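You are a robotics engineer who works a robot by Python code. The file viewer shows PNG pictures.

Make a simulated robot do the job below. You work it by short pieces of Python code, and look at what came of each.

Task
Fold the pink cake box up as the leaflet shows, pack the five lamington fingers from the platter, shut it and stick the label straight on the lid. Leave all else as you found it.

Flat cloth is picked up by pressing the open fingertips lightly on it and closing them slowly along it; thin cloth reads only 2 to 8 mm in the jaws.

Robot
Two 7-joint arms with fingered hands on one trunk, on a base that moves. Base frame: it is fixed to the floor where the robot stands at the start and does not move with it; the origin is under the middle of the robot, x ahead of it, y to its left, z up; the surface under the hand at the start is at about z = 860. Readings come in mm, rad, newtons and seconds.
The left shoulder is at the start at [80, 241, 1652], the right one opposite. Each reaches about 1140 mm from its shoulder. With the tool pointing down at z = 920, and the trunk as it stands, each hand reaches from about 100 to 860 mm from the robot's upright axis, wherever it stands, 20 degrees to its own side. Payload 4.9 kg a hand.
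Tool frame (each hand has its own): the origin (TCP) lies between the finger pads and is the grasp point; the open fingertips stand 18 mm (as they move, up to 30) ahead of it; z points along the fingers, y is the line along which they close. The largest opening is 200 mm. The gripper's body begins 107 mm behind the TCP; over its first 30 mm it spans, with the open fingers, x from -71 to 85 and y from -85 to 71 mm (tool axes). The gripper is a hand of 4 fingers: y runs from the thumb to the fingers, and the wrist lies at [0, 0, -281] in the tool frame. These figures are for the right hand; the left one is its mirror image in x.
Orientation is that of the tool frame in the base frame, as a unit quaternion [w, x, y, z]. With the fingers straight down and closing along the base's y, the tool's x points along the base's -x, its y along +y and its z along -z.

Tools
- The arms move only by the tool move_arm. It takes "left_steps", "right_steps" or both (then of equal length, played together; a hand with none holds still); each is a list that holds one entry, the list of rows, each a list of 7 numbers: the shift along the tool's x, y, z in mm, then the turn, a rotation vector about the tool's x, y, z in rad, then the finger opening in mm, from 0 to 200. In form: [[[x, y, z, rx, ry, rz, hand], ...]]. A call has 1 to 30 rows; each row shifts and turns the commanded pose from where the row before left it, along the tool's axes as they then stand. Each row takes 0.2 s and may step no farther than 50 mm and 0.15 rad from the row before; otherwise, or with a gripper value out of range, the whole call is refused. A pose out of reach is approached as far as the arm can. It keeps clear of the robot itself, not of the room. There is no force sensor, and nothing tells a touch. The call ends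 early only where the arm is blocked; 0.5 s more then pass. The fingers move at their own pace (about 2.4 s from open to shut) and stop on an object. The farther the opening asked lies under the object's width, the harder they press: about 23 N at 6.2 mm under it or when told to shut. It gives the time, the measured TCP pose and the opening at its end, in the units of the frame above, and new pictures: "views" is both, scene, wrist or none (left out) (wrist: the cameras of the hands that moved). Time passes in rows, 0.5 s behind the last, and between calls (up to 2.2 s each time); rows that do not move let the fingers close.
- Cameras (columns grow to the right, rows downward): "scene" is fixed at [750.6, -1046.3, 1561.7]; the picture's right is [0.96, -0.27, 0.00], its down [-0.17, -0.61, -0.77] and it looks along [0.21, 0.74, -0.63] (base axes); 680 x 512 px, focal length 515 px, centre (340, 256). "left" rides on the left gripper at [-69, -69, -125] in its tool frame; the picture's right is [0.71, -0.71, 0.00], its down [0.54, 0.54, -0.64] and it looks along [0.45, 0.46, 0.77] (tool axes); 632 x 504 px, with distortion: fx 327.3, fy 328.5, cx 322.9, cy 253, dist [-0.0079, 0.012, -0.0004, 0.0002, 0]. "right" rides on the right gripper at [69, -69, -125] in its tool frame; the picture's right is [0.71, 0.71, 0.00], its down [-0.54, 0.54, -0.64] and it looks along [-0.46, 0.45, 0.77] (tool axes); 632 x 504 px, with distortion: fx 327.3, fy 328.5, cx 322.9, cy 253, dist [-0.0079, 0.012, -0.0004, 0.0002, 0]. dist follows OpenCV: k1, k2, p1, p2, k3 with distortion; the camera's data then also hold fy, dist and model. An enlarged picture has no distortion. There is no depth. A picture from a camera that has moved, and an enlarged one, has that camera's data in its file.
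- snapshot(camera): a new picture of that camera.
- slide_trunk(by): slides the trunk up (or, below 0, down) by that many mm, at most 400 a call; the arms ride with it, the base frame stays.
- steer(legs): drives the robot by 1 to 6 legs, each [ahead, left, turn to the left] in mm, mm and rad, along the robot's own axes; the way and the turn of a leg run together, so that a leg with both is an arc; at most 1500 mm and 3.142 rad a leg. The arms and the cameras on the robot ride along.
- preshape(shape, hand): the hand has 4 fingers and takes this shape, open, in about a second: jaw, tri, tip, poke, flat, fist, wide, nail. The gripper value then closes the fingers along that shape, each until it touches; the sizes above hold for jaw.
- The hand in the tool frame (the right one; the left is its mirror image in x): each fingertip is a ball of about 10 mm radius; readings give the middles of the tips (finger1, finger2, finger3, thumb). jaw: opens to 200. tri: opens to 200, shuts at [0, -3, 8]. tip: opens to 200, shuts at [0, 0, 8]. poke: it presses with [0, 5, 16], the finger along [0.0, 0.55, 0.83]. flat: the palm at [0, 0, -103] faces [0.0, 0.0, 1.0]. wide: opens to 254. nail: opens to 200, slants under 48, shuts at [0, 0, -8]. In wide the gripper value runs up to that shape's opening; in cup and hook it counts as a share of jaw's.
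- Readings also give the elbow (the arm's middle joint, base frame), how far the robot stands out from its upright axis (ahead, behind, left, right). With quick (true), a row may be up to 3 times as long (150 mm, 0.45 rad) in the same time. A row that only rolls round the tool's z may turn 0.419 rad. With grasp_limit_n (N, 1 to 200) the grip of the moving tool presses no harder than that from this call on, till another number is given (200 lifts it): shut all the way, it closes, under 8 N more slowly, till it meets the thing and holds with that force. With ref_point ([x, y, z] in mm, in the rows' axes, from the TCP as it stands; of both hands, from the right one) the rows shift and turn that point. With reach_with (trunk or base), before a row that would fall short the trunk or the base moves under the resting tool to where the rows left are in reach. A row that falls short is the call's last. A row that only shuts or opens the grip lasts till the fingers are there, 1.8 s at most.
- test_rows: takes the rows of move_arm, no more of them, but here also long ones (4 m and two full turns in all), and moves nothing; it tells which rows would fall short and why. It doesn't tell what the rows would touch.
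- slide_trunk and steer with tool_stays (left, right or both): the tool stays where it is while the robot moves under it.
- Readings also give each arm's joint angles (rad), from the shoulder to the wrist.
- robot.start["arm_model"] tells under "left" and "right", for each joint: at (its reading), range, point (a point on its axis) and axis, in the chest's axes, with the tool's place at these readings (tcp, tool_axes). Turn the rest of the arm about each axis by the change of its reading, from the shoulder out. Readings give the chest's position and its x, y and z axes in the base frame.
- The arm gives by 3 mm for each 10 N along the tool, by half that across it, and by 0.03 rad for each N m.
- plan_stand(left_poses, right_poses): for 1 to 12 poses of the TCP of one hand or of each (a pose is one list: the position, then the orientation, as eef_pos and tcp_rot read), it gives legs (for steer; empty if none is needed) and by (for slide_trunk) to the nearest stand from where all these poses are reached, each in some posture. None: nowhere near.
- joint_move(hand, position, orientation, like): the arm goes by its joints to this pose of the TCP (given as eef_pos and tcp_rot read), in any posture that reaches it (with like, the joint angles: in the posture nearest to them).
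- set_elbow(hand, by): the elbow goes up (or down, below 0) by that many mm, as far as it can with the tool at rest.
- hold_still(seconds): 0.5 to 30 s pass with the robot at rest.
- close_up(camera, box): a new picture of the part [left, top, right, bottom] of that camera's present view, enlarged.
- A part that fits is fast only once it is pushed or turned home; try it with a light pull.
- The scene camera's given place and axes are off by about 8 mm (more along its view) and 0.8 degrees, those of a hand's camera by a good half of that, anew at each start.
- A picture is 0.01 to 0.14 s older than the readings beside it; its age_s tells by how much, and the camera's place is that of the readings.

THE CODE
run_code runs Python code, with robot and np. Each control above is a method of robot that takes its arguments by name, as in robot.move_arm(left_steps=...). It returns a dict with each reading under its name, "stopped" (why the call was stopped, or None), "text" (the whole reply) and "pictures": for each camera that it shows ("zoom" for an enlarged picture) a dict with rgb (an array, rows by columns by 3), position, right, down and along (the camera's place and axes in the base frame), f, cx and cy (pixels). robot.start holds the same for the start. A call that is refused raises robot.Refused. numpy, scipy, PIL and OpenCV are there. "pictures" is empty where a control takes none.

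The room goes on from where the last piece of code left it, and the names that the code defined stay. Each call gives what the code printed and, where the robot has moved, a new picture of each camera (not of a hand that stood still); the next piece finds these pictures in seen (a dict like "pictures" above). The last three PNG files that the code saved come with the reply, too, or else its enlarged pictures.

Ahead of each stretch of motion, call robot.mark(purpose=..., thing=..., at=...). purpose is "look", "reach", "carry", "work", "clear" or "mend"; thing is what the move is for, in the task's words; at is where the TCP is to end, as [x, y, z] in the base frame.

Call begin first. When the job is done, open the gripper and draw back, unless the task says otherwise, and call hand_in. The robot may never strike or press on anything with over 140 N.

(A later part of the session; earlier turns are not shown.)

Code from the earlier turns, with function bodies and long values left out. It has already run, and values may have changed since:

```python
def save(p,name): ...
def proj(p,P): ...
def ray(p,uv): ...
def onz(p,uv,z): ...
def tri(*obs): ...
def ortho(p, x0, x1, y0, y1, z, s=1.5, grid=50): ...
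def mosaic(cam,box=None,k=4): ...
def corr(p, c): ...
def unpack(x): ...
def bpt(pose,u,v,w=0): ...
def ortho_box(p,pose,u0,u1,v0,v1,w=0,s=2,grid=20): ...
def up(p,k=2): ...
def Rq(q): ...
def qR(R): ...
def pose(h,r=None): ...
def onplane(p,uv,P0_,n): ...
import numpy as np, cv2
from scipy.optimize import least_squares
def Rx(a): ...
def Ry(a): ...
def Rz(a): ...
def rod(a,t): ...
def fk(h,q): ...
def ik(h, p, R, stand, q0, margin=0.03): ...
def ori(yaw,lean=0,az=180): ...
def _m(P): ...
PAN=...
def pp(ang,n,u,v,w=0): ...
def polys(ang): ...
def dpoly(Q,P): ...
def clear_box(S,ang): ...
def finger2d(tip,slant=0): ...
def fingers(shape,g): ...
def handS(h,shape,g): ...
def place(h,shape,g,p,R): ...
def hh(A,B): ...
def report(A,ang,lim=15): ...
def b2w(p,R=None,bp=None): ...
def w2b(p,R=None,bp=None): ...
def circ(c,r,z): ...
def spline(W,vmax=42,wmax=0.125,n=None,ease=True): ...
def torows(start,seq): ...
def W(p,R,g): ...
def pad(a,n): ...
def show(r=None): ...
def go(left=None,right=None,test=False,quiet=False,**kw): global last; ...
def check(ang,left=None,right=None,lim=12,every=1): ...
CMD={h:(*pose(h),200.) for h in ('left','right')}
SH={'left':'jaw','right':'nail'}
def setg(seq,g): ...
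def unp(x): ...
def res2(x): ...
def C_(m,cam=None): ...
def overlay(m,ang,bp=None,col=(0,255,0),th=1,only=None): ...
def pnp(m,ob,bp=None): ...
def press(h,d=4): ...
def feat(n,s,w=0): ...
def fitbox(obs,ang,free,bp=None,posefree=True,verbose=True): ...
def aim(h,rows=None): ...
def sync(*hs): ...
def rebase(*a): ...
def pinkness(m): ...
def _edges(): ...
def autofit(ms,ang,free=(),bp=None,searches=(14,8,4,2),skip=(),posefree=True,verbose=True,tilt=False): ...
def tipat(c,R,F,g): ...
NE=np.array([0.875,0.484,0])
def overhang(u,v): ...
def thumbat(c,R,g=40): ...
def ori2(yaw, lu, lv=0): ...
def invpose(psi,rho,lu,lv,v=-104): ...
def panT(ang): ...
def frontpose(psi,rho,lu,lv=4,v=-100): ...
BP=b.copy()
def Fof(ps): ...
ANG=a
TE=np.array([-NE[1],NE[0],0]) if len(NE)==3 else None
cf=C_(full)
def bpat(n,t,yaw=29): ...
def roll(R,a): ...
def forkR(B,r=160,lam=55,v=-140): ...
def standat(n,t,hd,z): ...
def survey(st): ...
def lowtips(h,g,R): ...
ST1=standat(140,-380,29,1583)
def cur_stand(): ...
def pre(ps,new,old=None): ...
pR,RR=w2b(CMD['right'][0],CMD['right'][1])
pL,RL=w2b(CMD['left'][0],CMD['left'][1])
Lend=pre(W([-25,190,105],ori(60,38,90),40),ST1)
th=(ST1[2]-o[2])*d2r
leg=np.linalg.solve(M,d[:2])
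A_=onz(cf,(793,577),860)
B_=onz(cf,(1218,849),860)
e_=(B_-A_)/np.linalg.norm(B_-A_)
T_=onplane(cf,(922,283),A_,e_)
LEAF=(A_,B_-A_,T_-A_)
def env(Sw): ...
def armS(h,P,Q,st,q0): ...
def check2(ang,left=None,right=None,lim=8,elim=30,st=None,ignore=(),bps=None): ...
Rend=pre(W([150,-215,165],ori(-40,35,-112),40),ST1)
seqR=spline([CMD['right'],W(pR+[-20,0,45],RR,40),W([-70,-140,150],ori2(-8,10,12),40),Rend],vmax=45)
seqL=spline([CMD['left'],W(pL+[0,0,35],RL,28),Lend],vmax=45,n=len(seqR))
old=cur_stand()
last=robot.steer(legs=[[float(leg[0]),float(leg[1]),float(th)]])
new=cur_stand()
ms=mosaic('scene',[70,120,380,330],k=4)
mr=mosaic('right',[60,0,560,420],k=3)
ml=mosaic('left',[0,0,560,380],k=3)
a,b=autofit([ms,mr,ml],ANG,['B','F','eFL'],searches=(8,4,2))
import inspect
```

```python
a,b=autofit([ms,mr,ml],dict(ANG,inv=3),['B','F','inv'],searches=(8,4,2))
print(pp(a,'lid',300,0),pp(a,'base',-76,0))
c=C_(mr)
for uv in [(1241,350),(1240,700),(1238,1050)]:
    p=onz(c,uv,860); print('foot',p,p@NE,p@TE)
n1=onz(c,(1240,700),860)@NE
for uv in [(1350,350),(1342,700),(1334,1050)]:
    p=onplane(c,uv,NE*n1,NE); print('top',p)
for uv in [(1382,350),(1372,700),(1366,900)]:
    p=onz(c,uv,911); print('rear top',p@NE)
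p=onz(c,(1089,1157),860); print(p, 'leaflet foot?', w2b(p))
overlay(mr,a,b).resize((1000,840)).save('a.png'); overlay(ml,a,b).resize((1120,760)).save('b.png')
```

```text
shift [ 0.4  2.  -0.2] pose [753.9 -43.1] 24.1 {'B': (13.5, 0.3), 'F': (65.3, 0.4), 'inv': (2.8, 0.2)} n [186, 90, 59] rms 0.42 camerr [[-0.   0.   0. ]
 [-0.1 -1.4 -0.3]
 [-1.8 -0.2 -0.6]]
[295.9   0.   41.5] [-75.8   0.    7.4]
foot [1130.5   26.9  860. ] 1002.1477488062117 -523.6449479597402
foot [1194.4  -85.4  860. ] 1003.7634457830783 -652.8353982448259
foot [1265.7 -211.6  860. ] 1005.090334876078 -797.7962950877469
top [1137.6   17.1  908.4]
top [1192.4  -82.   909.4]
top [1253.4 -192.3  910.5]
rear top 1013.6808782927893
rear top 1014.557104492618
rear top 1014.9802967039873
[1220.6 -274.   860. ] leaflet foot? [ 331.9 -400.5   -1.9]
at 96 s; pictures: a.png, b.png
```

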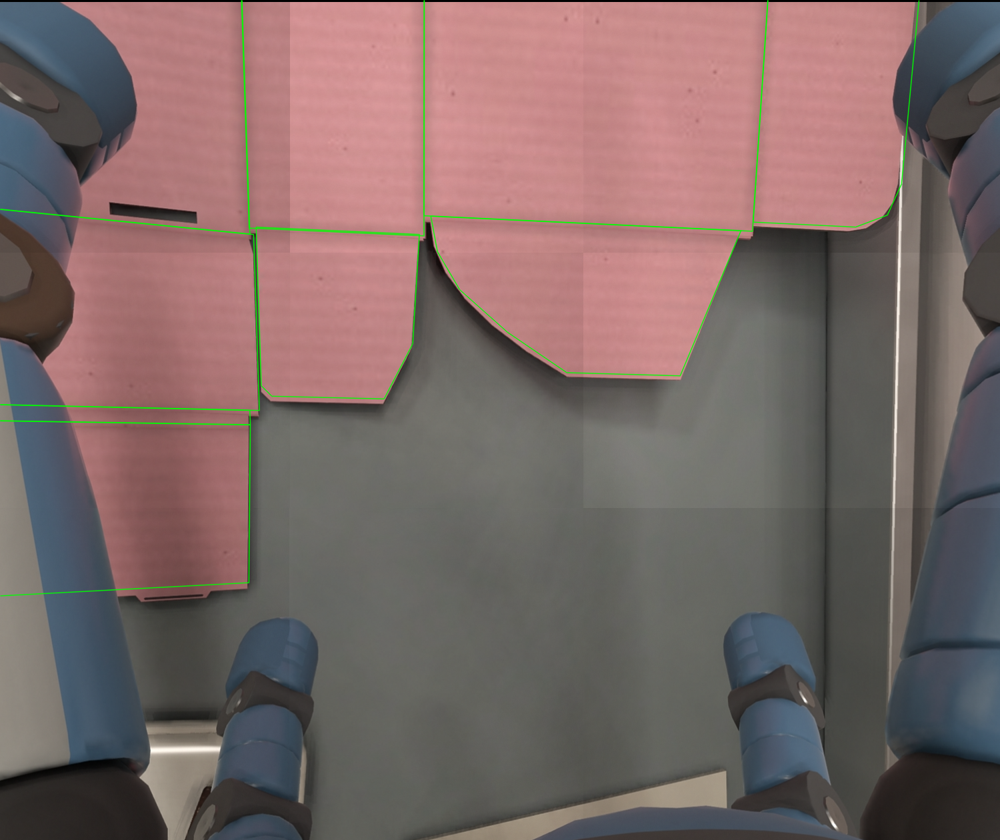

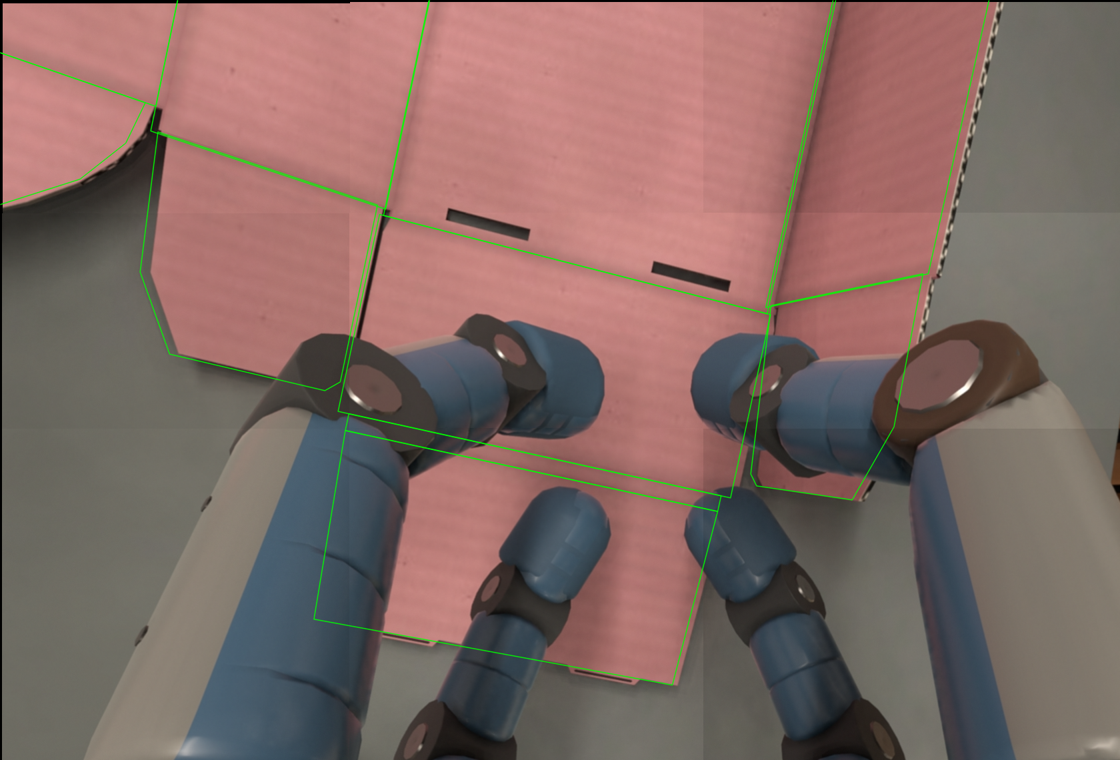

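```python
BP[:]=b; BP[:2]+=[-0.2,-1.0]; ANG=dict(B=13.7,F=65.4,eFL=-7.5,eFR=-7.5)
_HS={}
def HS(h,g):
    k=(h,SH[h],round(g,1))
    if k not in _HS: _HS[k]=handS(h,SH[h],g)
    return _HS[k]
def pdist(S,T,n):
    R,t=T[n]; L=(S[:,:3]-t)@R; return np.hypot(dpoly(L[:,:2],PAN[n][3]),L[:,2]+1)-1-S[:,3]
def optpose(h,g,ang,x0,targets,panels,margin=5,wreg=(0.25,0.5,0.5),tmargin=4,free=(),xn=None,verbose=True):
    """x=(u,v,w,yaw,lean,az); targets: (tipname,panel or None,(a,b,c),weights); free: (prefix,panel) pairs that may touch"""
    S0,N=HS(h,g); T=panT(ang); xn=np.array(x0 if xn is None else xn,float)
    mg={n:np.array([0. if any(nm.startswith(f) and n==pn for f,pn in free) else margin for nm in N]) for n in panels}
    def f(x):
        R=ori(*x[3:]); S=S0.copy(); S[:,:3]=S0[:,:3]@R.T+x[:3]; r=[]
        for nm,n,tg,wt in targets:
            c=np.mean([S[N.index(k),:3] for k in nm.split('+')],0); l=c if n is None else T[n][0].T@(c-T[n][1]); r.append((l-tg)*wt)
        for n in panels: r.append(np.minimum(pdist(S,T,n)-mg[n],0)*2)
        r.append(np.minimum(S[:,2]-S[:,3]+2-tmargin,0)*2); r.append((x[3:]-xn[3:])*wreg)
        return np.concatenate(r)
    x=least_squares(f,np.array(x0,float),max_nfev=30).x
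    if verbose:
        S,_=place(h,SH[h],g,x[:3],ori(*x[3:])); n=targets[0][1]
        tl={nm:np.round((T[n][0].T@(S[N.index(nm),:3]-T[n][1])) if n else S[N.index(nm),:3]).tolist() for nm in N if nm.startswith('tip')}
        print(np.round(x),tl,{k:v for k,v in report((S,N),ang,margin).items()})
    return x
def Wx(x,g): return W(np.array(x[:3]),ori(*x[3:]),g)
# which tips are low at yaw=az+45
S,N=place('right','jaw',60,np.zeros(3),ori(-112+45,52,-112)); print({n:np.round(S[i,:3]).tolist() for i,n in enumerate(N) if n.startswith('tip') or n=='cam'})
XS={}; x=np.array([225,-135,40,-55,52,-112.])
for B,r,lam,az in ((17,222,52,-112),(35,222,55,-108),(60,220,58,-102),(85,217,60,-96),(110,214,62,-90),(136,212,62,-84)):
    x0=np.r_[pp(dict(B=B),'flR',r,-140,10),az+45+B-3,lam,az]
    x=optpose('right',60,dict(ANG,B=B),x0,[('tip2+tip3','flR',(r,-146,-13),(1,1,2))],['flR','eBR','lid'],free=[('tip2','flR'),('tip3','flR'),('f2_2','flR'),('f3_2','flR')],margin=7); XS[B]=x
```

```text
{'tip1': [35.0, 11.0, 17.0], 'tip2': [22.0, -21.0, -27.0], 'tip3': [-30.0, 0.0, -27.0], 'tip4': [-17.0, 33.0, 17.0], 'cam': [-26.0, -66.0, 145.0]}
[ 211. -153.   53.  -46.   70. -105.] {'tip1': [254.0, -140.0, 32.0], 'tip2': [247.0, -161.0, -20.0], 'tip3': [191.0, -151.0, -16.0], 'tip4': [198.0, -130.0, 36.0]} {'flR': (-2.2, 'f2_2'), 'table': (3.7, 'f3_1')}
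[ 189. -154.   94.  -24.   76.  -99.] {'tip1': [253.0, -138.0, 34.0], 'tip2': [248.0, -155.0, -20.0], 'tip3': [191.0, -154.0, -14.0], 'tip4': [197.0, -138.0, 39.0]} {'flR': (-2.1, 'f3_2')}
[ 138. -151.  133.   10.   65.  -87.] {'tip1': [248.0, -128.0, 34.0], 'tip2': [243.0, -140.0, -21.0], 'tip3': [191.0, -161.0, -12.0], 'tip4': [196.0, -149.0, 43.0]} {'flR': (-1.8, 'f3_2')}
[  74. -153.  145.   35.   60.  -89.] {'tip1': [244.0, -129.0, 39.0], 'tip2': [240.0, -134.0, -17.0], 'tip3': [191.0, -162.0, -11.0], 'tip4': [196.0, -157.0, 45.0]} {'flR': (-0.8, 'f3_2')}
[  13. -157.  129.   62.   62.  -90.] {'tip1': [244.0, -141.0, 42.0], 'tip2': [239.0, -133.0, -13.0], 'tip3': [189.0, -159.0, -13.0], 'tip4': [194.0, -166.0, 43.0]} {'flR': (0.0, 'f2_2')}
[ -32. -164.   89.   93.   62.  -84.] {'tip1': [244.0, -160.0, 39.0], 'tip2': [239.0, -138.0, -12.0], 'tip3': [185.0, -154.0, -14.0], 'tip4': [190.0, -176.0, 38.0]} {'flR': (-0.0, 'tip2')}
at 96 s; pictures: none, as the robot has not moved
```

```python
XS={}
for B,r,lam,az,vv in ((19,224,58,-114,-152),(35,224,60,-110,-150),(60,222,62,-102,-148),(85,219,62,-95,-146),(110,216,62,-90,-144),(137,213,62,-86,-143)):
    x0=np.r_[pp(dict(B=B),'flR',r,-140,10),az+45+B-3,lam,az]
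    XS[B]=optpose('right',60,dict(ANG,B=B),x0,[('tip2+tip3','flR',(r,vv,-13),(1,1,1))],['flR','eBR','lid'],free=[('tip2','flR'),('tip3','flR'),('f2_2','flR'),('f3_2','flR')],margin=7,wreg=(.3,3,3))
x0=XS[19]; R_=ori(*x0[3:])
xa=x0+[-14,-42,2,0,0,0]
appR=spline([CMD['right'],W([172,-215,105],ori(-48,48,-114),110),Wx(xa+[0,0,14,0,0,0],60),Wx(xa,60)],vmax=22)
print([round(s[2]) for s in appR])
RH=ori(45,40,90); hp=np.array([-28,201,32.1])
appL=spline([CMD['left'],W(hp+[0,0,22],RH,40)],vmax=30)+[W(hp+[0,0,8],RH,40),W(hp+[0,0,0],RH,40),W(hp+[0,0,-7],RH,40),W(hp+[0,0,-11],RH,40)]
check2(ANG,appL,appR,elim=45)
arc=spline([Wx(xa,60)]+[Wx(XS[B],60) for B in XS],vmax=30,wmax=0.125)
def contactB(ps,B0):
    S,N=place('right','jaw',60,*w2b(ps[0],ps[1])); low=[i for i,n in enumerate(N) if n[:2] in('f2','f3') or n in('tip2','tip3')]
    for B in np.arange(170,13,-.5):
        T=panT(dict(B=B))
        if min(pdist(S[low],T,'flR').min(),pdist(S[low],T,'eBR').min())<0: return B+.5
    return 13.7
Bs=[contactB(s,0) for s in arc]; print(Bs)
cl=CMD['left']; CMD['left']=appL[-1]
check2([dict(ANG,B=B) for B in Bs],[appL[-1]],arc,lim=6,elim=45,ignore=('l:iL','l:sL','l:oL','l:table')); CMD['left']=cl
```

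```text
[ 215. -149.   53.  -49.   58. -114.] {'tip1': [259.0, -132.0, 21.0], 'tip2': [249.0, -166.0, -24.0], 'tip3': [194.0, -153.0, -22.0], 'tip4': [203.0, -120.0, 23.0]} {'flR': (-1.7, 'f3_2')}
[ 195. -150.   90.  -34.   60. -110.] {'tip1': [257.0, -128.0, 19.0], 'tip2': [249.0, -161.0, -26.0], 'tip3': [193.0, -158.0, -18.0], 'tip4': [202.0, -126.0, 27.0]} {'flR': (-1.7, 'f2_2')}
[ 145. -147.  132.   -3.   62. -102.] {'tip1': [252.0, -121.0, 22.0], 'tip2': [247.0, -146.0, -29.0], 'tip3': [193.0, -160.0, -16.0], 'tip4': [199.0, -135.0, 34.0]} {'flR': (-1.0, 'f3_2')}
[  76. -150.  147.   32.   62.  -95.] {'tip1': [246.0, -126.0, 36.0], 'tip2': [244.0, -134.0, -20.0], 'tip3': [193.0, -160.0, -14.0], 'tip4': [196.0, -151.0, 42.0]} {'flR': (-0.5, 'f3_2')}
[  13. -155.  131.   62.   62.  -90.] {'tip1': [246.0, -139.0, 42.0], 'tip2': [241.0, -131.0, -13.0], 'tip3': [191.0, -157.0, -13.0], 'tip4': [195.0, -165.0, 43.0]} {'flR': (-0.0, 'f3_2')}
[ -35. -161.   88.   93.   62.  -86.] {'tip1': [245.0, -156.0, 40.0], 'tip2': [240.0, -135.0, -12.0], 'tip3': [186.0, -151.0, -14.0], 'tip4': [191.0, -172.0, 39.0]} {'flR': (-0.0, 'tip2')}
[187, 164, 136, 109, 90, 71, 60, 60]
1 R platter:45/tip3
3 L disp:39/palm | R platter:33/f3_1
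4 L disp:29/palm | R platter:27/f3_1
5 L sL:6.6/tip3 iL:1.8/tip2 table:3.8/tip2 disp:25/palm | R platter:38/f3_0
6 L sL:2.3/tip3 iL:-5.2/tip2 table:-3.2/tip2 disp:22/palm | R platter:34/f3_0
7 L oL:7.3/tip3 sL:0.9/tip3 iL:-9.2/tip2 table:-7.2/tip2 disp:21/palm | R platter:28/f3_0
rows 8
[13.7, np.float64(19.5), np.float64(23.5), np.float64(32.0), np.float64(39.5), np.float64(45.5), np.float64(52.0), np.float64(57.5), np.float64(62.5), np.float64(67.0), np.float64(72.0), np.float64(77.5), np.float64(82.5), np.float64(88.0), np.float64(93.5), np.float64(99.5), np.float64(105.5), np.float64(111.0), np.float64(116.5), np.float64(122.5), np.float64(129.0), np.float64(134.5), np.float64(137.5)]
0 L disp:21/palm | R platter:36/palm
1 L disp:21/palm | R flR:0.6/f3_2 platter:44/palm
2 L disp:21/palm | R flR:0.8/f2_2
3 L disp:21/palm | R flR:0.0/f3_2
4 L disp:21/palm | R flR:0.6/f3_2
5 L disp:21/palm | R flR:0.1/f3_2
6 L disp:21/palm | R flR:0.4/f3_2
7 L disp:21/palm | R flR:0.1/f3_2
8 L disp:21/palm | R flR:0.5/f3_2
9 L disp:21/palm | R flR:0.1/f3_2
10 L disp:21/palm | R flR:0.1/f3_2
11 L disp:21/palm | R flR:0.8/f3_2
12 L disp:21/palm | R flR:0.4/f3_2
13 L disp:21/palm | R flR:1.0/f3_2
14 L disp:21/palm | R flR:0.8/f3_2
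15 L disp:21/palm | R flR:0.9/f3_2
16 L disp:21/palm | R flR:1.0/f3_2
17 L disp:21/palm | R flR:0.9/f3_2
18 L disp:21/palm | R flR:0.5/f2_2
19 L disp:21/palm | R flR:0.5/tip2
20 L disp:21/palm | R flR:1.1/tip2
21 L disp:21/palm | R flR:1.2/tip2 platter:40/cam
22 L disp:21/palm | R flR:1.4/tip2 platter:31/cam
rows 23
at 96 s; pictures: none, as the robot has not moved
```

```python
robot.mark(purpose='reach',thing='lid and back wall of the cake box',at=[float(x) for x in appR[-1][0]])
go(appL,setg(appR,60))
mr=mosaic('right',[60,0,560,420],k=2); ml=mosaic('left',[0,0,560,380],k=2); ms=mosaic('scene',[70,120,380,330],k=4)
a,b=autofit([ms,mr,ml],ANG,['B'],searches=(8,4,2))
overlay(mr,a,b).save('a.png')
```

```text
TEXT ["left joints allow a turn about the tool's z of: [3.491, -2.443]", "right joints allow a turn about the tool's z of: [2.443, -3.491]"]
left box [-26.3 203.8  25.4] err [0.4 3.2 4.3] rot [ 0.4 -0.  -0.6] g 38.8 q [0.251, -0.035, -0.009, 1.635, 0.665, -1.813, 0.524]
   tips [[-29.3, -0.6, 8.0], [-4.1, 25.4, 6.0], [25.5, -4.4, 6.1], [0.2, -29.0, 8.0]]
right box [ 199.8 -191.    53.8] err [-1.4 -0.6 -0.9] rot [ 0.   0.  -0.2] g 76.7 q [-1.782, -0.372, 1.803, 1.306, 1.407, -1.126, 0.524]
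   tips [[41.9, 0.7, 8.1], [0.5, 44.1, 8.4], [-41.7, -0.1, 7.8], [-0.6, -52.8, 7.0]]
t 98.1 stopped None base [309.3, -260.6, 0.525] chest [309.6, -258.4, 1581.9]
shift [-0.4  0.6  0. ] pose [753.3 -43.5] 24.15 {'B': (13.8, 0.1)} n [157, 24, 45] rms 0.47 camerr [[ 0.   0.   0. ]
 [-1.8  0.1  1.5]
 [ 0.6  0.9  0.5]]
at 98 s; pictures: scene, right, left, a.png
```

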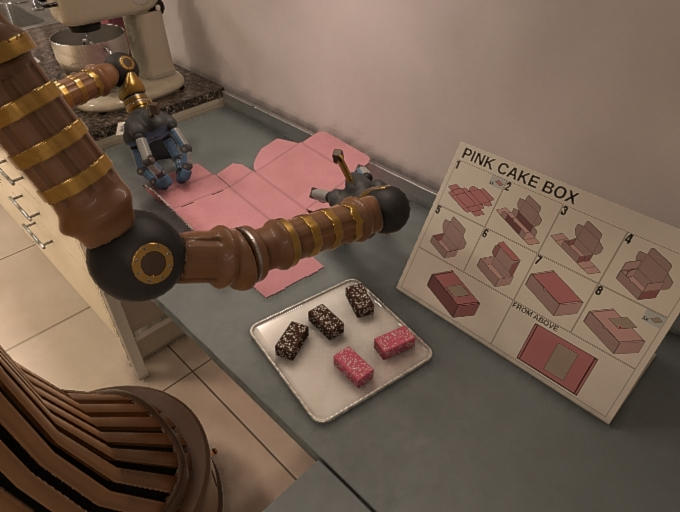

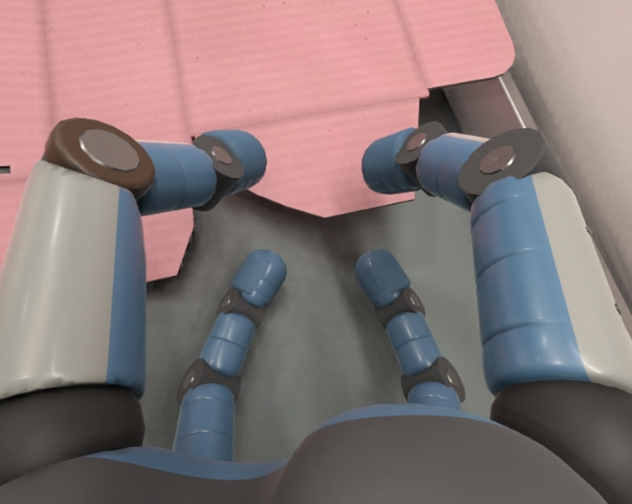

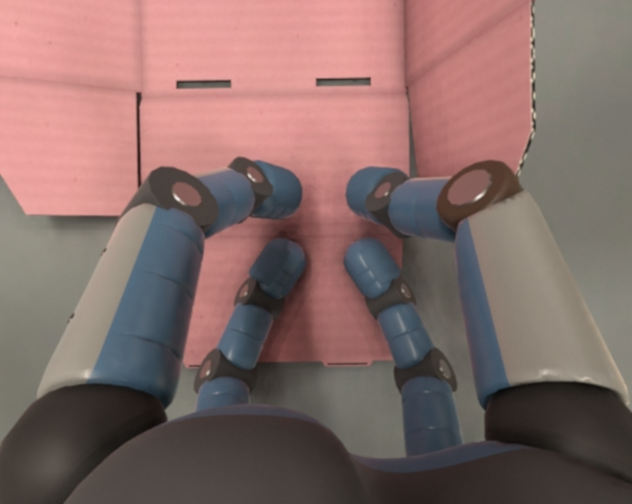

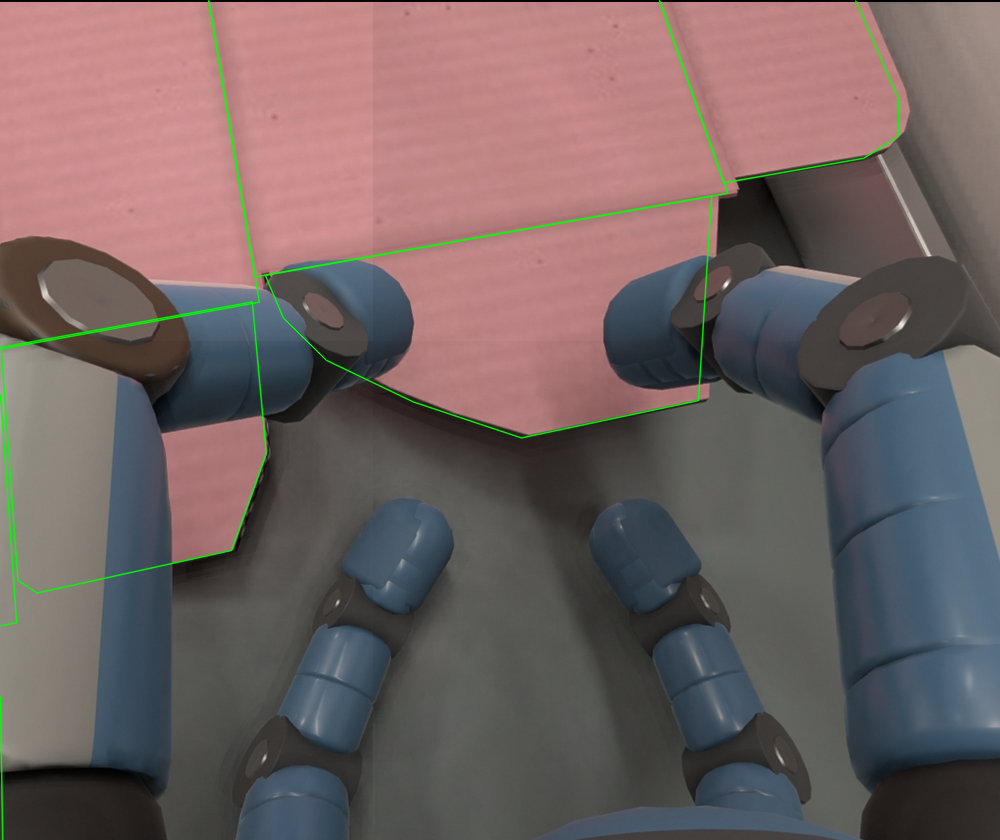

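```python
BP[:]=b
arc=spline([CMD['right'],Wx(XS[19]+[-4,-12,-5,0,0,0],60),Wx(XS[19]+[0,0,4,0,0,0],60)]+[Wx(XS[B],60) for B in list(XS)[1:]],vmax=30,wmax=0.125)
for s_ in arc[:4]: print(np.round(w2b(s_[0])),report(place('right','jaw',60,*w2b(s_[0],s_[1])),ANG,8))
robot.mark(purpose='work',thing='back wall of the cake box',at=[float(x) for x in arc[-1][0]])
go(right=arc)
ms=mosaic('scene',[70,90,380,330],k=3); save(ms,'a.png')
```

```text
[ 205. -180.   49.] {'table': (5.9, 'tip3')}
[ 212. -159.   48.] {'flR': (-3.2, 'f2_2'), 'table': (4.7, 'tip3')}
[ 212. -149.   65.] {'flR': (-9.8, 'tip3')}
[ 202. -149.   81.] {'flR': (6.0, 'tip3')}
TEXT ["right joints allow a turn about the tool's z of: [4.712, -1.222]"]
left box [-26.7 199.9  29.7] err [1.2 0.  8.6] rot [ 0.4  0.1 -0.8] g 38.9 q [0.248, -0.033, -0.012, 1.644, 0.668, -1.822, 0.534]
   tips [[-29.3, -0.6, 8.0], [0.0, 28.8, 7.6], [28.9, -0.2, 8.0], [0.2, -29.0, 8.0]]
right box [ -33.5 -160.2   88.2] err [1.3 1.  0.6] rot [ 0.   0.2 -0.2] g 60.6 q [-1.152, -0.504, 1.094, 1.651, 1.543, -1.435, -1.646]
   tips [[40.4, 0.5, 8.5], [0.2, 39.1, 7.2], [-40.2, 0.3, 8.5], [-0.3, -39.2, 7.7]]
t 104.3 stopped None base [309.4, -260.7, 0.525] chest [308.5, -260.3, 1581.7]
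at 104 s; pictures: scene, right, left, a.png
```

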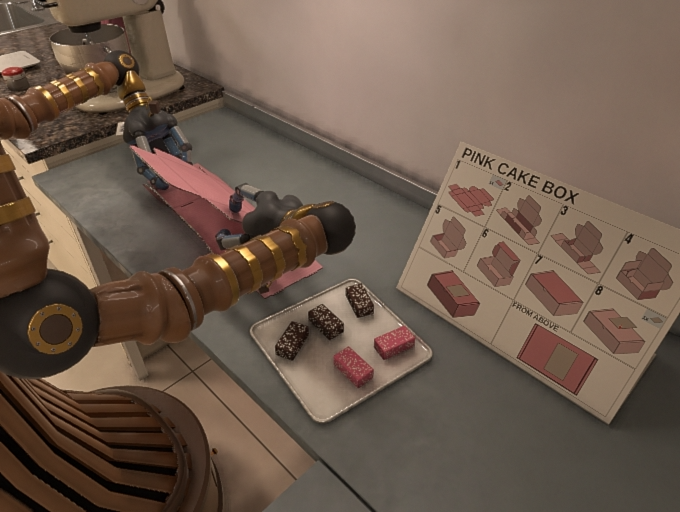

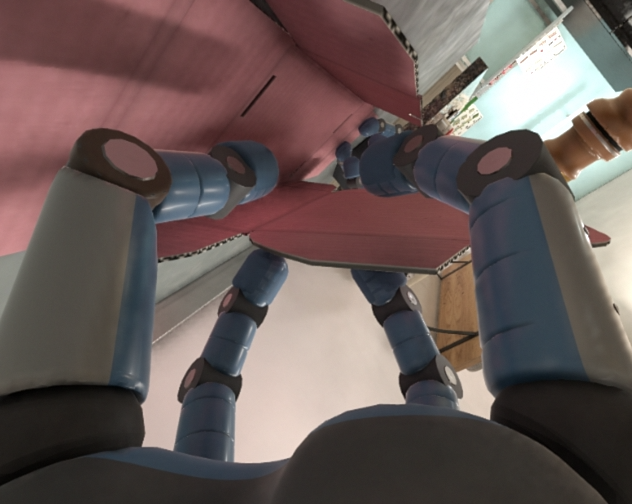

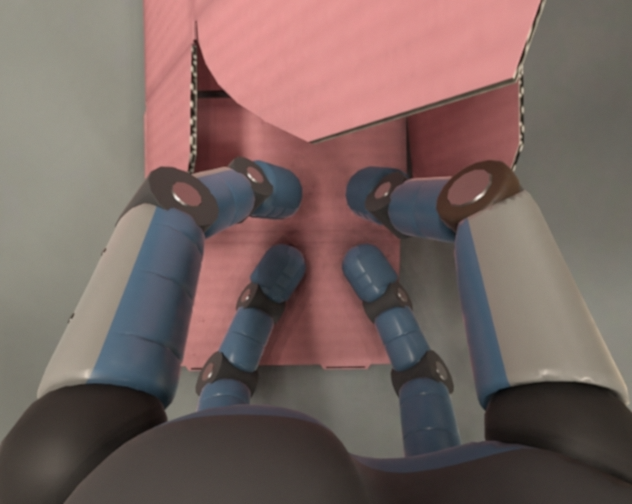

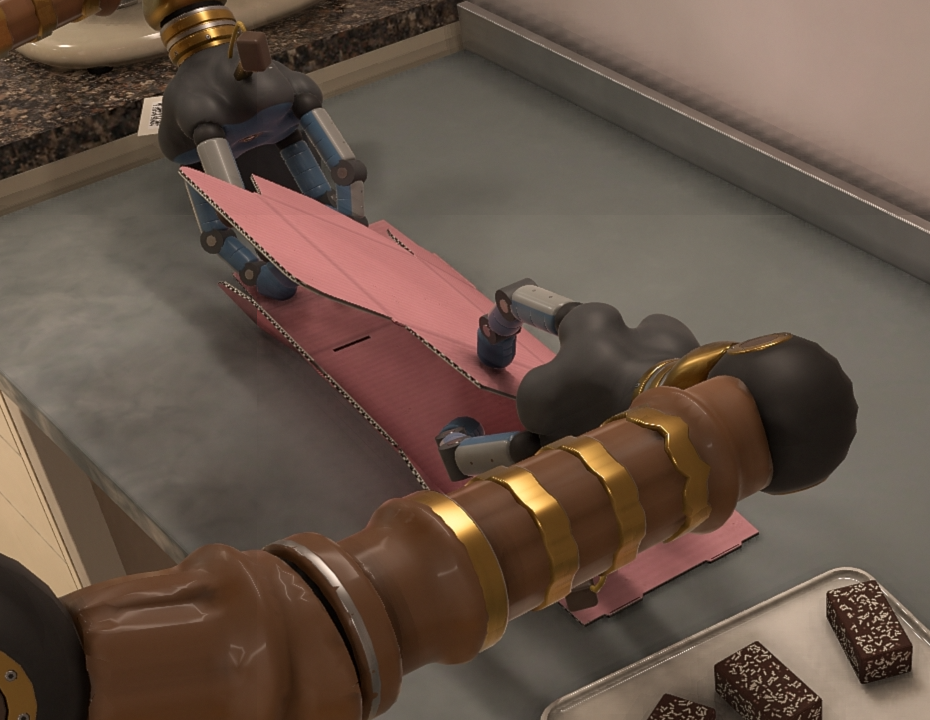

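```python
mr=mosaic('right',[60,0,632,420],k=2); ml=mosaic('left',[100,0,600,380],k=2)
a,b=autofit([ms,mr,ml],dict(ANG,B=135,flR=3),['B','lid','flR','eBL'],searches=(8,4,2))
overlay(mr,a,b).save('a.png'); overlay(ml,a,b).save('b.png'); overlay(ms,a,b).save('c.png')
```

```text
shift [-0.5 -1.1 -0.4] pose [752.8 -44.6] 23.75 {'B': (132.4, 0.3), 'lid': (6.7, 0.4), 'flR': (3.5, 0.4), 'eBL': (0.2, 0.6)} n [127, 95, 54] rms 0.41 camerr [[-0.  -0.   0. ]
 [ 0.2  0.7 -0.9]
 [ 0.2 -0.4 -0.5]]
at 104 s; pictures: a.png, b.png, c.png
```

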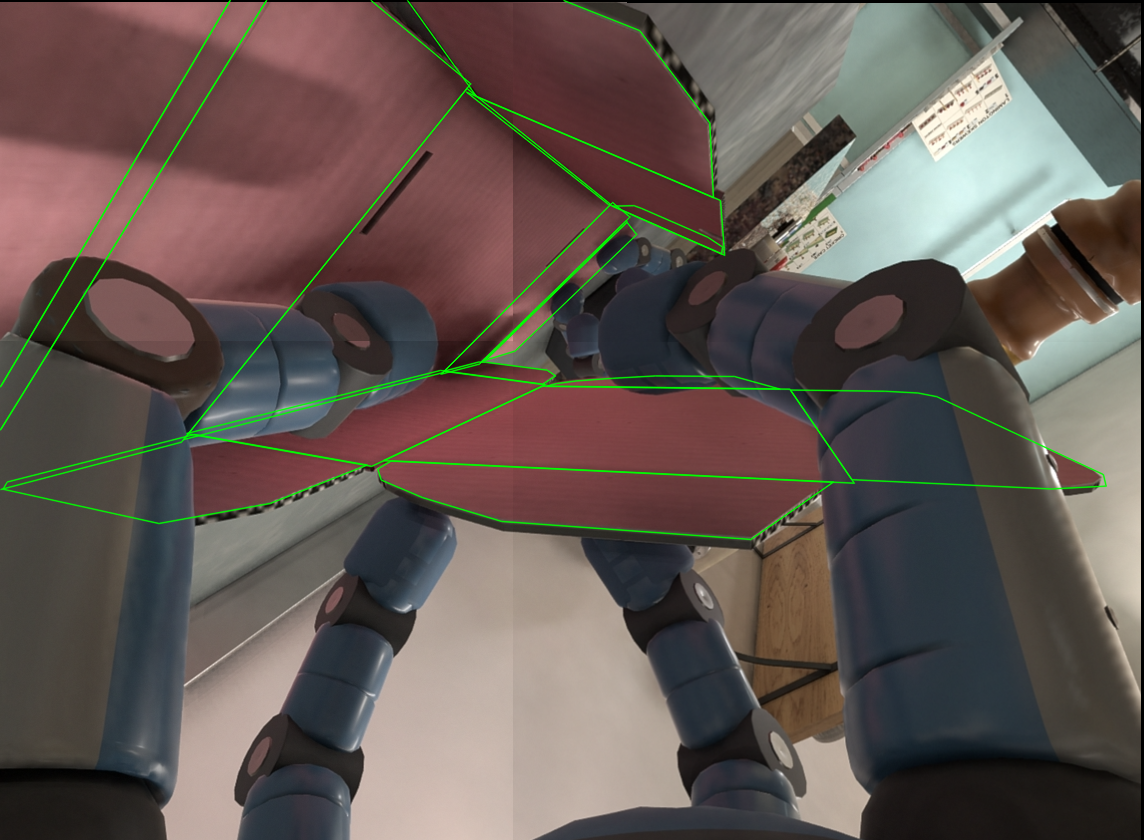

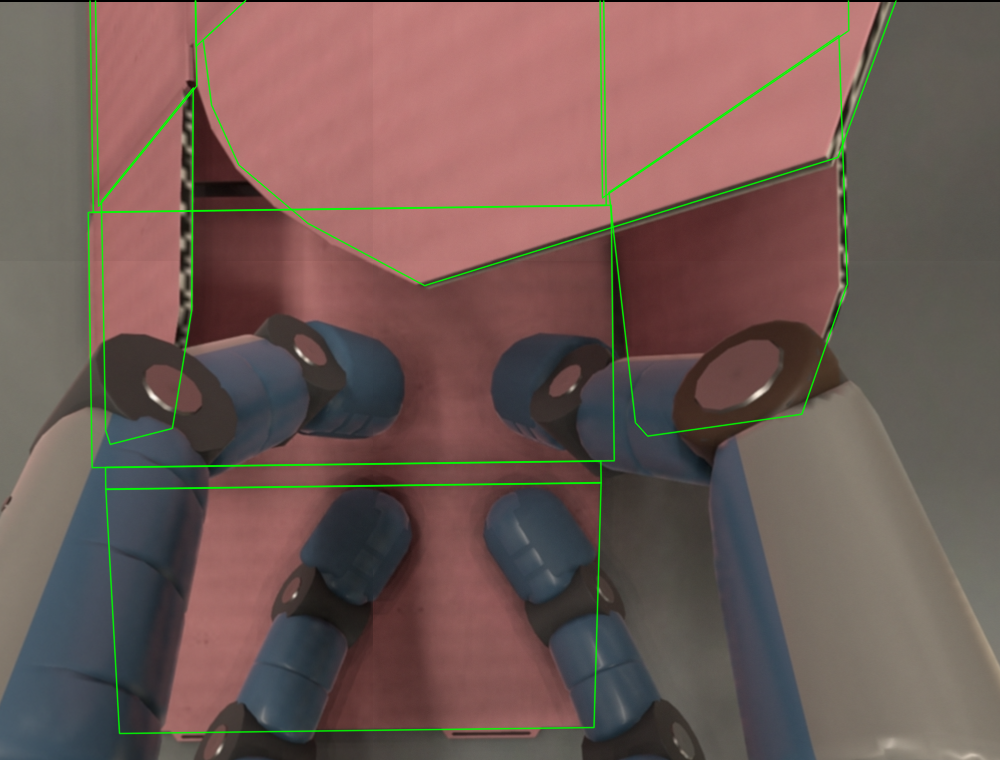

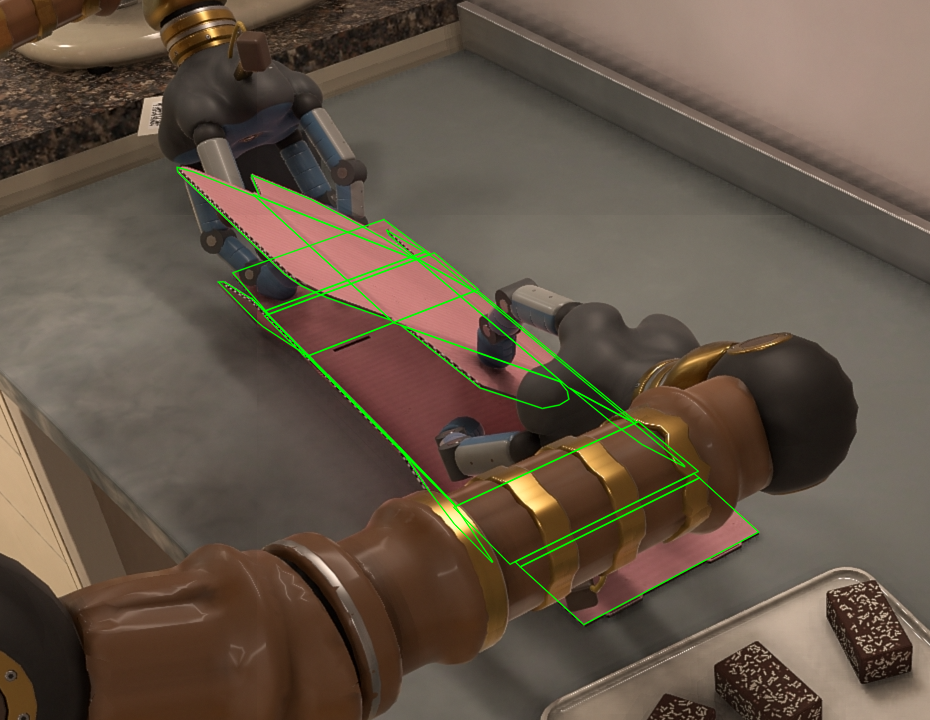

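```python
BP[:]=b; ANG=dict(ANG,B=55,lid=3,flR=1.5)
def com(ang):
    T=panT(ang); M=0; C=0
    for n in PAN:
        P_=np.array(PAN[n][3],float); x,y=P_.T; x1,y1=np.roll(x,-1),np.roll(y,-1); cr=x*y1-x1*y; A=cr.sum()/2; c=np.array([((x+x1)*cr).sum()/(6*A),((y+y1)*cr).sum()/(6*A),-1]); M+=abs(A); C=C+abs(A)*(T[n][0]@c+T[n][1])
    return C/M
print('com',com(ANG))
EB={}; 
for e,B,yaw,lam,az in ((0,56,45,52,-88),(30,62,45,52,-88),(60,58,45,52,-90),(90,55,45,52,-95),(115,52,45,52,-102),(138,49,45,52,-108)):
    an=dict(ANG,B=B,eBR=e); x0=np.r_[pp(an,'eBR',121,-166,-13)+[-25,0,15],yaw,lam,az]
    EB[e]=optpose('right',50,an,x0,[('tip2','eBR',(120,-168,-13),(.6,.6,1))],['eBR','flR','B','lid','eFR','oR'],free=[('tip2','eBR'),('f2_2','eBR')],margin=6,wreg=(.3,1,1))
S,N=place('right','jaw',50,np.zeros(3),ori(45,52,-90)); print({n:np.round(S[i,:3]).tolist() for i,n in enumerate(N) if n.startswith('tip') or n=='cam'})
```

```text
com [53.6  0.  52.8]
[  73. -191.   37.   41.   49.  -88.] {'tip1': [106.0, -168.0, 50.0], 'tip2': [130.0, -169.0, 7.0], 'tip3': [97.0, -202.0, -10.0], 'tip4': [73.0, -200.0, 33.0]} {'eBR': (-3.2, 'tip2'), 'oR': (5.9, 'tip4'), 'sR': (4.6, 'tip4'), 'iR': (4.6, 'tip4'), 'table': (2.9, 'tip3')}
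[  59. -193.   37.   47.   50.  -87.] {'tip1': [102.0, -195.0, 24.0], 'tip2': [125.0, -171.0, -13.0], 'tip3': [92.0, -190.0, -45.0], 'tip4': [69.0, -213.0, -8.0]} {'eBR': (0.5, 'f2_2'), 'oR': (5.7, 'tip3'), 'sR': (3.0, 'tip4'), 'iR': (2.6, 'tip4'), 'table': (4.1, 'tip3')}
[  41. -173.   43.   45.   52.  -90.] {'tip1': [94.0, -204.0, 8.0], 'tip2': [120.0, -168.0, -13.0], 'tip3': [87.0, -165.0, -50.0], 'tip4': [61.0, -202.0, -29.0]} {'eBR': (0.5, 'tip2')}
[  33. -147.   49.   45.   52.  -95.] {'tip1': [89.0, -206.0, -11.0], 'tip2': [120.0, -168.0, -13.0], 'tip3': [89.0, -144.0, -44.0], 'tip4': [58.0, -183.0, -42.0]} {'eBR': (0.5, 'tip2')}
[  37. -123.   48.   45.   52. -102.] {'tip1': [84.0, -200.0, -24.0], 'tip2': [120.0, -168.0, -13.0], 'tip3': [92.0, -131.0, -30.0], 'tip4': [56.0, -163.0, -41.0]} {'eBR': (0.5, 'tip2')}
[  44. -102.   45.   39.   51. -108.] {'tip1': [82.0, -195.0, -32.0], 'tip2': [120.0, -168.0, -15.0], 'tip3': [92.0, -127.0, -18.0], 'tip4': [54.0, -155.0, -35.0]} {'eBR': (2.3, 'tip2')}
{'tip1': [-25.0, 22.0, 15.0], 'tip2': [25.0, 22.0, 15.0], 'tip3': [25.0, -9.0, -24.0], 'tip4': [-25.0, -9.0, -24.0], 'cam': [-71.0, -114.0, 89.0]}
at 104 s; pictures: none, as the robot has not moved
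```

```python
EB={}; G=44
for e,B,yaw,lam,az,hh_,s_ in ((0,55,10,48,-88,130,-170),(25,62,20,48,-88,126,-168),(55,58,35,50,-90,122,-168),(90,55,45,52,-95,120,-168),(115,52,45,52,-104,120,-168),(138,49,40,50,-114,120,-169)):
    an=dict(ANG,B=B,eBR=e); R=ori(yaw,lam,az); S,N=place('right','jaw',G,np.zeros(3),R); x0=np.r_[pp(an,'eBR',hh_,s_,-14)-S[N.index('tip2'),:3],yaw,lam,az]
    EB[e]=optpose('right',G,an,x0,[('tip2','eBR',(hh_,s_,-13),(.5,.6,1))],['eBR','flR','B','lid','eFR','oR','iR'],free=[('tip2','eBR'),('f2_2','eBR'),('tip3','eBR'),('f3_2','eBR')],margin=6,wreg=(.5,1,1))
print()
EF={}
for e,F,yaw,lam,az,hh_,s_ in ((-7,65,50,48,-115,-126,-168),(25,73,45,50,-112,-122,-168),(55,69,45,52,-105,-120,-168),(90,65,45,52,-92,-120,-168),(115,62,48,52,-80,-120,-168),(138,59,52,50,-68,-120,-169)):
    an=dict(ANG,F=F,eFR=e,eBR=63); R=ori(yaw,lam,az); S,N=place('right','jaw',20,np.zeros(3),R); x0=np.r_[pp(an,'eFR',hh_,s_,-14)-S[N.index('tip1'),:3],yaw,lam,az]
    EF[e]=optpose('right',20,an,x0,[('tip1','eFR',(hh_,s_,-13),(.5,.6,1))],['eBR','flR','B','F','eFR','oR','iR'],free=[('tip1','eFR'),('f1_2','eFR'),('tip4','eFR'),('f4_2','eFR')],margin=6,wreg=(.5,1,1))
```

```text
[  92. -183.   42.   10.   48.  -87.] {'tip1': [132.0, -156.0, 25.0], 'tip2': [137.0, -172.0, -17.0], 'tip3': [99.0, -198.0, -11.0], 'tip4': [95.0, -181.0, 31.0]} {'eBR': (-0.8, 'f2_2'), 'table': (4.1, 'tip3')}
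[  60. -182.   46.   20.   48.  -88.] {'tip1': [120.0, -175.0, 30.0], 'tip2': [126.0, -168.0, -14.0], 'tip3': [90.0, -194.0, -23.0], 'tip4': [85.0, -202.0, 21.0]} {'eBR': (-0.2, 'f2_2')}
[  43. -173.   49.   35.   50.  -90.] {'tip1': [103.0, -199.0, 15.0], 'tip2': [122.0, -168.0, -13.0], 'tip3': [89.0, -175.0, -43.0], 'tip4': [70.0, -206.0, -15.0]} {'eBR': (0.5, 'tip2')}
[  35. -146.   51.   45.   52.  -95.] {'tip1': [92.0, -203.0, -11.0], 'tip2': [120.0, -168.0, -13.0], 'tip3': [92.0, -146.0, -41.0], 'tip4': [63.0, -182.0, -39.0]} {'eBR': (0.5, 'tip2')}
[  39. -122.   50.   45.   52. -104.] {'tip1': [86.0, -197.0, -22.0], 'tip2': [120.0, -168.0, -13.0], 'tip3': [95.0, -134.0, -29.0], 'tip4': [61.0, -162.0, -38.0]} {'eBR': (0.5, 'tip2')}
[  48.  -99.   45.   40.   50. -114.] {'tip1': [83.0, -192.0, -26.0], 'tip2': [120.0, -169.0, -13.0], 'tip3': [97.0, -130.0, -17.0], 'tip4': [60.0, -154.0, -29.0]} {'eBR': (0.5, 'tip2')}

[-106. -188.   50.   51.   48. -116.] {'tip1': [-139.0, -173.0, -12.0], 'tip2': [-138.0, -171.0, 16.0], 'tip3': [-119.0, -192.0, 17.0], 'tip4': [-120.0, -194.0, -12.0]} {'eFR': (-1.0, 'f1_2')}
[ -59. -198.   47.   43.   50. -112.] {'tip1': [-122.0, -182.0, -12.0], 'tip2': [-121.0, -198.0, 12.0], 'tip3': [-101.0, -214.0, 0.0], 'tip4': [-102.0, -198.0, -23.0]} {'eFR': (-0.7, 'tip1')}
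[ -36. -178.   53.   44.   52. -105.] {'tip1': [-120.0, -179.0, -13.0], 'tip2': [-115.0, -203.0, 1.0], 'tip3': [-94.0, -209.0, -17.0], 'tip4': [-99.0, -185.0, -31.0]} {'eFR': (0.1, 'tip1')}
[ -30. -143.   56.   44.   52.  -92.] {'tip1': [-120.0, -171.0, -14.0], 'tip2': [-109.0, -196.0, -15.0], 'tip3': [-88.0, -187.0, -33.0], 'tip4': [-100.0, -161.0, -32.0]} {'eFR': (1.9, 'tip1')}
[ -35. -117.   55.   48.   52.  -80.] {'tip1': [-120.0, -168.0, -13.0], 'tip2': [-104.0, -190.0, -20.0], 'tip3': [-85.0, -173.0, -32.0], 'tip4': [-101.0, -151.0, -24.0]} {'eFR': (0.5, 'tip1')}
[-44. -95.  52.  52.  50. -68.] {'tip1': [-120.0, -169.0, -13.0], 'tip2': [-101.0, -187.0, -24.0], 'tip3': [-83.0, -166.0, -29.0], 'tip4': [-102.0, -148.0, -18.0]} {'eFR': (0.5, 'tip1')}
at 104 s; pictures: none, as the robot has not moved
```

```python
x55=XS[60]*.8+XS[35]*.2
ret=spline([CMD['right'],Wx(XS[110],60),Wx(XS[85],60),Wx(XS[60]+[-4,0,2,8,-3,6],60)],vmax=42)
RH=ori(45,4,0); g0=124; hp=np.array([-70,52,12.3+8+3.6])
print(lowtips('left',g0,RH)[2])
pL,RL=w2b(CMD['left'][0],CMD['left'][1])
mvL=spline([CMD['left'],W(pL+[0,0,40],RL,50),W([-45,140,115],ori(45,22,85),g0),W([-66,60,112],ori(45,5,20),g0),W(hp+[0,0,50],RH,g0),W(hp+[0,0,14],RH,g0)],vmax=40)
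mvL=[(p,R,40 if i==0 else g0) for i,(p,R,g) in enumerate(mvL)]+[W(hp+[0,0,3],RH,g0),W(hp+[0,0,-5],RH,g0),W(hp+[0,0,-10],RH,g0)]
nw=len(ret)-3; seqL=[CMD['left']]*nw+mvL
angs=[dict(ANG,B=max(contactB(s,0)-2,55)) for s in pad(ret,len(seqL))]
print([a_['B'] for a_ in angs])
check2(angs,seqL,ret,lim=6,elim=20,ignore=('r:flR',))
```

```text
[ 50.2  -0.  -11.5]
[np.float64(132.0), np.float64(127.0), np.float64(121.0), np.float64(115.5), np.float64(110.5), np.float64(105.0), np.float64(100.0), np.float64(94.0), np.float64(88.5), np.float64(83.5), np.float64(78.0), np.float64(72.5), np.float64(67.0), np.float64(62.5), np.float64(60.0), np.float64(60.0), np.float64(60.0), np.float64(60.0), np.float64(60.0), np.float64(60.0), np.float64(60.0), np.float64(60.0), np.float64(60.0), np.float64(60.0), np.float64(60.0), np.float64(60.0)]
0 L sL:0.7/tip3 iL:-9.2/tip2 table:-7.2/tip2
1 L sL:0.7/tip3 iL:-9.2/tip2 table:-7.2/tip2
2 L sL:0.7/tip3 iL:-9.2/tip2 table:-7.2/tip2
3 L sL:0.7/tip3 iL:-9.2/tip2 table:-7.2/tip2
4 L sL:0.7/tip3 iL:-9.2/tip2 table:-7.2/tip2
5 L sL:0.7/tip3 iL:-9.2/tip2 table:-7.2/tip2
6 L sL:0.7/tip3 iL:-9.2/tip2 table:-7.2/tip2
7 L sL:0.7/tip3 iL:-9.2/tip2 table:-7.2/tip2
8 L sL:0.7/tip3 iL:-9.2/tip2 table:-7.2/tip2
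9 L sL:0.7/tip3 iL:-9.2/tip2 table:-7.2/tip2
10 L sL:0.7/tip3 iL:-9.2/tip2 table:-7.2/tip2
11 L sL:0.7/tip3 iL:-9.2/tip2 table:-7.2/tip2
19 L ik:5
21 L F:-1.8/f3_2 eFL:4.9/f3_2
22 L F:-0.9/f3_2 eFL:4.4/f3_1
23 L base:4.9/tip1 F:1.1/f4_1 eFL:3.9/f3_1
24 L base:-3.1/tip1 F:3.6/f3_1 eFL:4.9/f3_1 oL:5.4/tip2 table:-1.1/tip1
25 L base:-8.1/tip1 F:4.9/f3_1 eFL:5.7/f3_1 oL:3.6/tip2 table:-6.1/tip1
rows 26
at 104 s; pictures: none, as the robot has not moved
```

```python
g0=130; RH=ori(45,4,0); hp=np.array([-76,46,24.0]); print(lowtips('left',g0,RH)[2])
mvL=spline([CMD['left'],W(pL+[0,0,40],RL,50),W([-52,140,108],ori(45,24,100),g0),W([-84,58,104],ori(45,10,165),g0),W(hp+[-6,0,46],ori(45,0,0),g0),W(hp+[-1,0,14],RH,g0)],vmax=38)
mvL=[(p,R,40 if i==0 else g0) for i,(p,R,g) in enumerate(mvL)]+[W(hp+[0,0,3],RH,g0),W(hp+[0,0,-5],RH,g0),W(hp+[0,0,-10],RH,g0)]
check2(ANG,mvL,None,lim=8,elim=20); go(left=mvL,test=True);
```

```text
[ 52.3  -0.  -11.7]
10 L F:7.3/f3_2
11 L base:4.8/tip1 table:6.8/tip1
12 L base:-3.2/tip1 table:-1.2/tip1
13 L base:-8.2/tip1 oL:7.4/tip2 table:-6.2/tip1
rows 14
every row is in reach
left fingertips at the last pose, as now bent (base frame): [[690.0, -44.0, 866.0], [674.0, -6.0, 866.0], [636.0, -23.0, 869.0], [653.0, -60.0, 869.0]]
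at 104 s; pictures: scene
```

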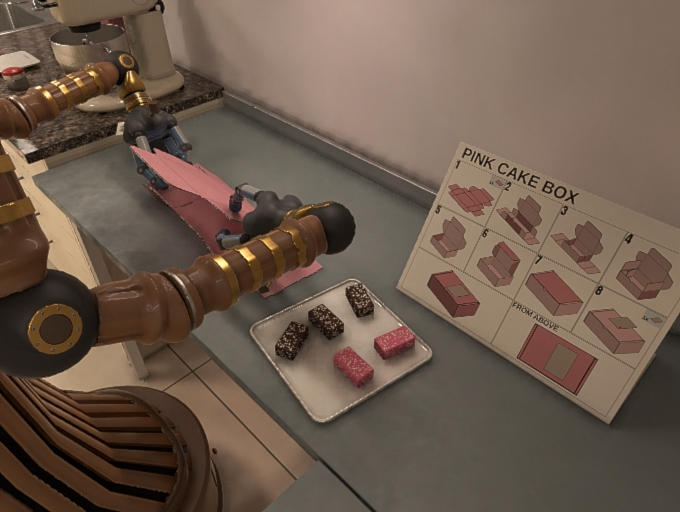

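```python
robot.mark(purpose='work',thing='back wall of the cake box',at=[float(x) for x in ret[-1][0]])
ret2=spline([CMD['right'],Wx(XS[110],60),Wx(XS[85],60),Wx(XS[60]+[5,-4,-4,4,-4,6],60)],vmax=42)
seqL=[CMD['left']]*(len(ret2)-1)+mvL
go(seqL,ret2)
ms=mosaic('scene',[70,60,380,330],k=3); mr=mosaic('right',[60,0,632,420],k=2); ml=mosaic('left',[0,0,632,380],k=2)
a,b=autofit([ms,mr,ml],dict(ANG,B=57),['B','lid','flR','F'],searches=(10,6,4,2))
overlay(ms,a,b).save('a.png'); overlay(ml,a,b).save('b.png')
```

```text
TEXT ["left joints allow a turn about the tool's z of: [4.189, -1.745]", "right joints allow a turn about the tool's z of: [2.967, -2.967]"]
left box [-75.4  45.8  21.7] err [0.6 0.1 7.7] rot [ 0.8 -1.9 -0.3] g 128.5 q [-0.093, -0.093, -0.438, 1.827, -0.024, -1.775, 1.197]
   tips [[-73.5, -2.3, 6.9], [2.3, 73.3, 6.8], [74.4, -0.3, 9.3], [0.2, -74.4, 8.2]]
right box [ 150.7 -150.   125.1] err [ 0.6  1.6 -2.4] rot [ 0.1  0.2 -0.4] g 60.6 q [-1.782, -0.494, 1.677, 1.461, 1.503, -1.311, 0.002]
   tips [[40.4, 0.5, 8.5], [0.1, 40.1, 7.9], [-40.2, 0.3, 8.5], [-0.3, -39.2, 7.7]]
t 110.4 stopped None base [309.3, -260.7, 0.525] chest [308.2, -259.1, 1584.0]
shift [-1.5  1.2 -0.3] pose [751.2 -43.3] 23.43 {'B': (58.9, 0.7), 'lid': (-0.4, 0.9), 'flR': (2.4, 1.4), 'F': (67.0, 0.5)} n [148, 24, 36] rms 0.48 camerr [[-0.  -0.  -0. ]
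 [-2.1  1.2  0. ]
 [ 0.6 -0.7  0. ]]
at 110 s; pictures: scene, right, left, a.png, b.png
```

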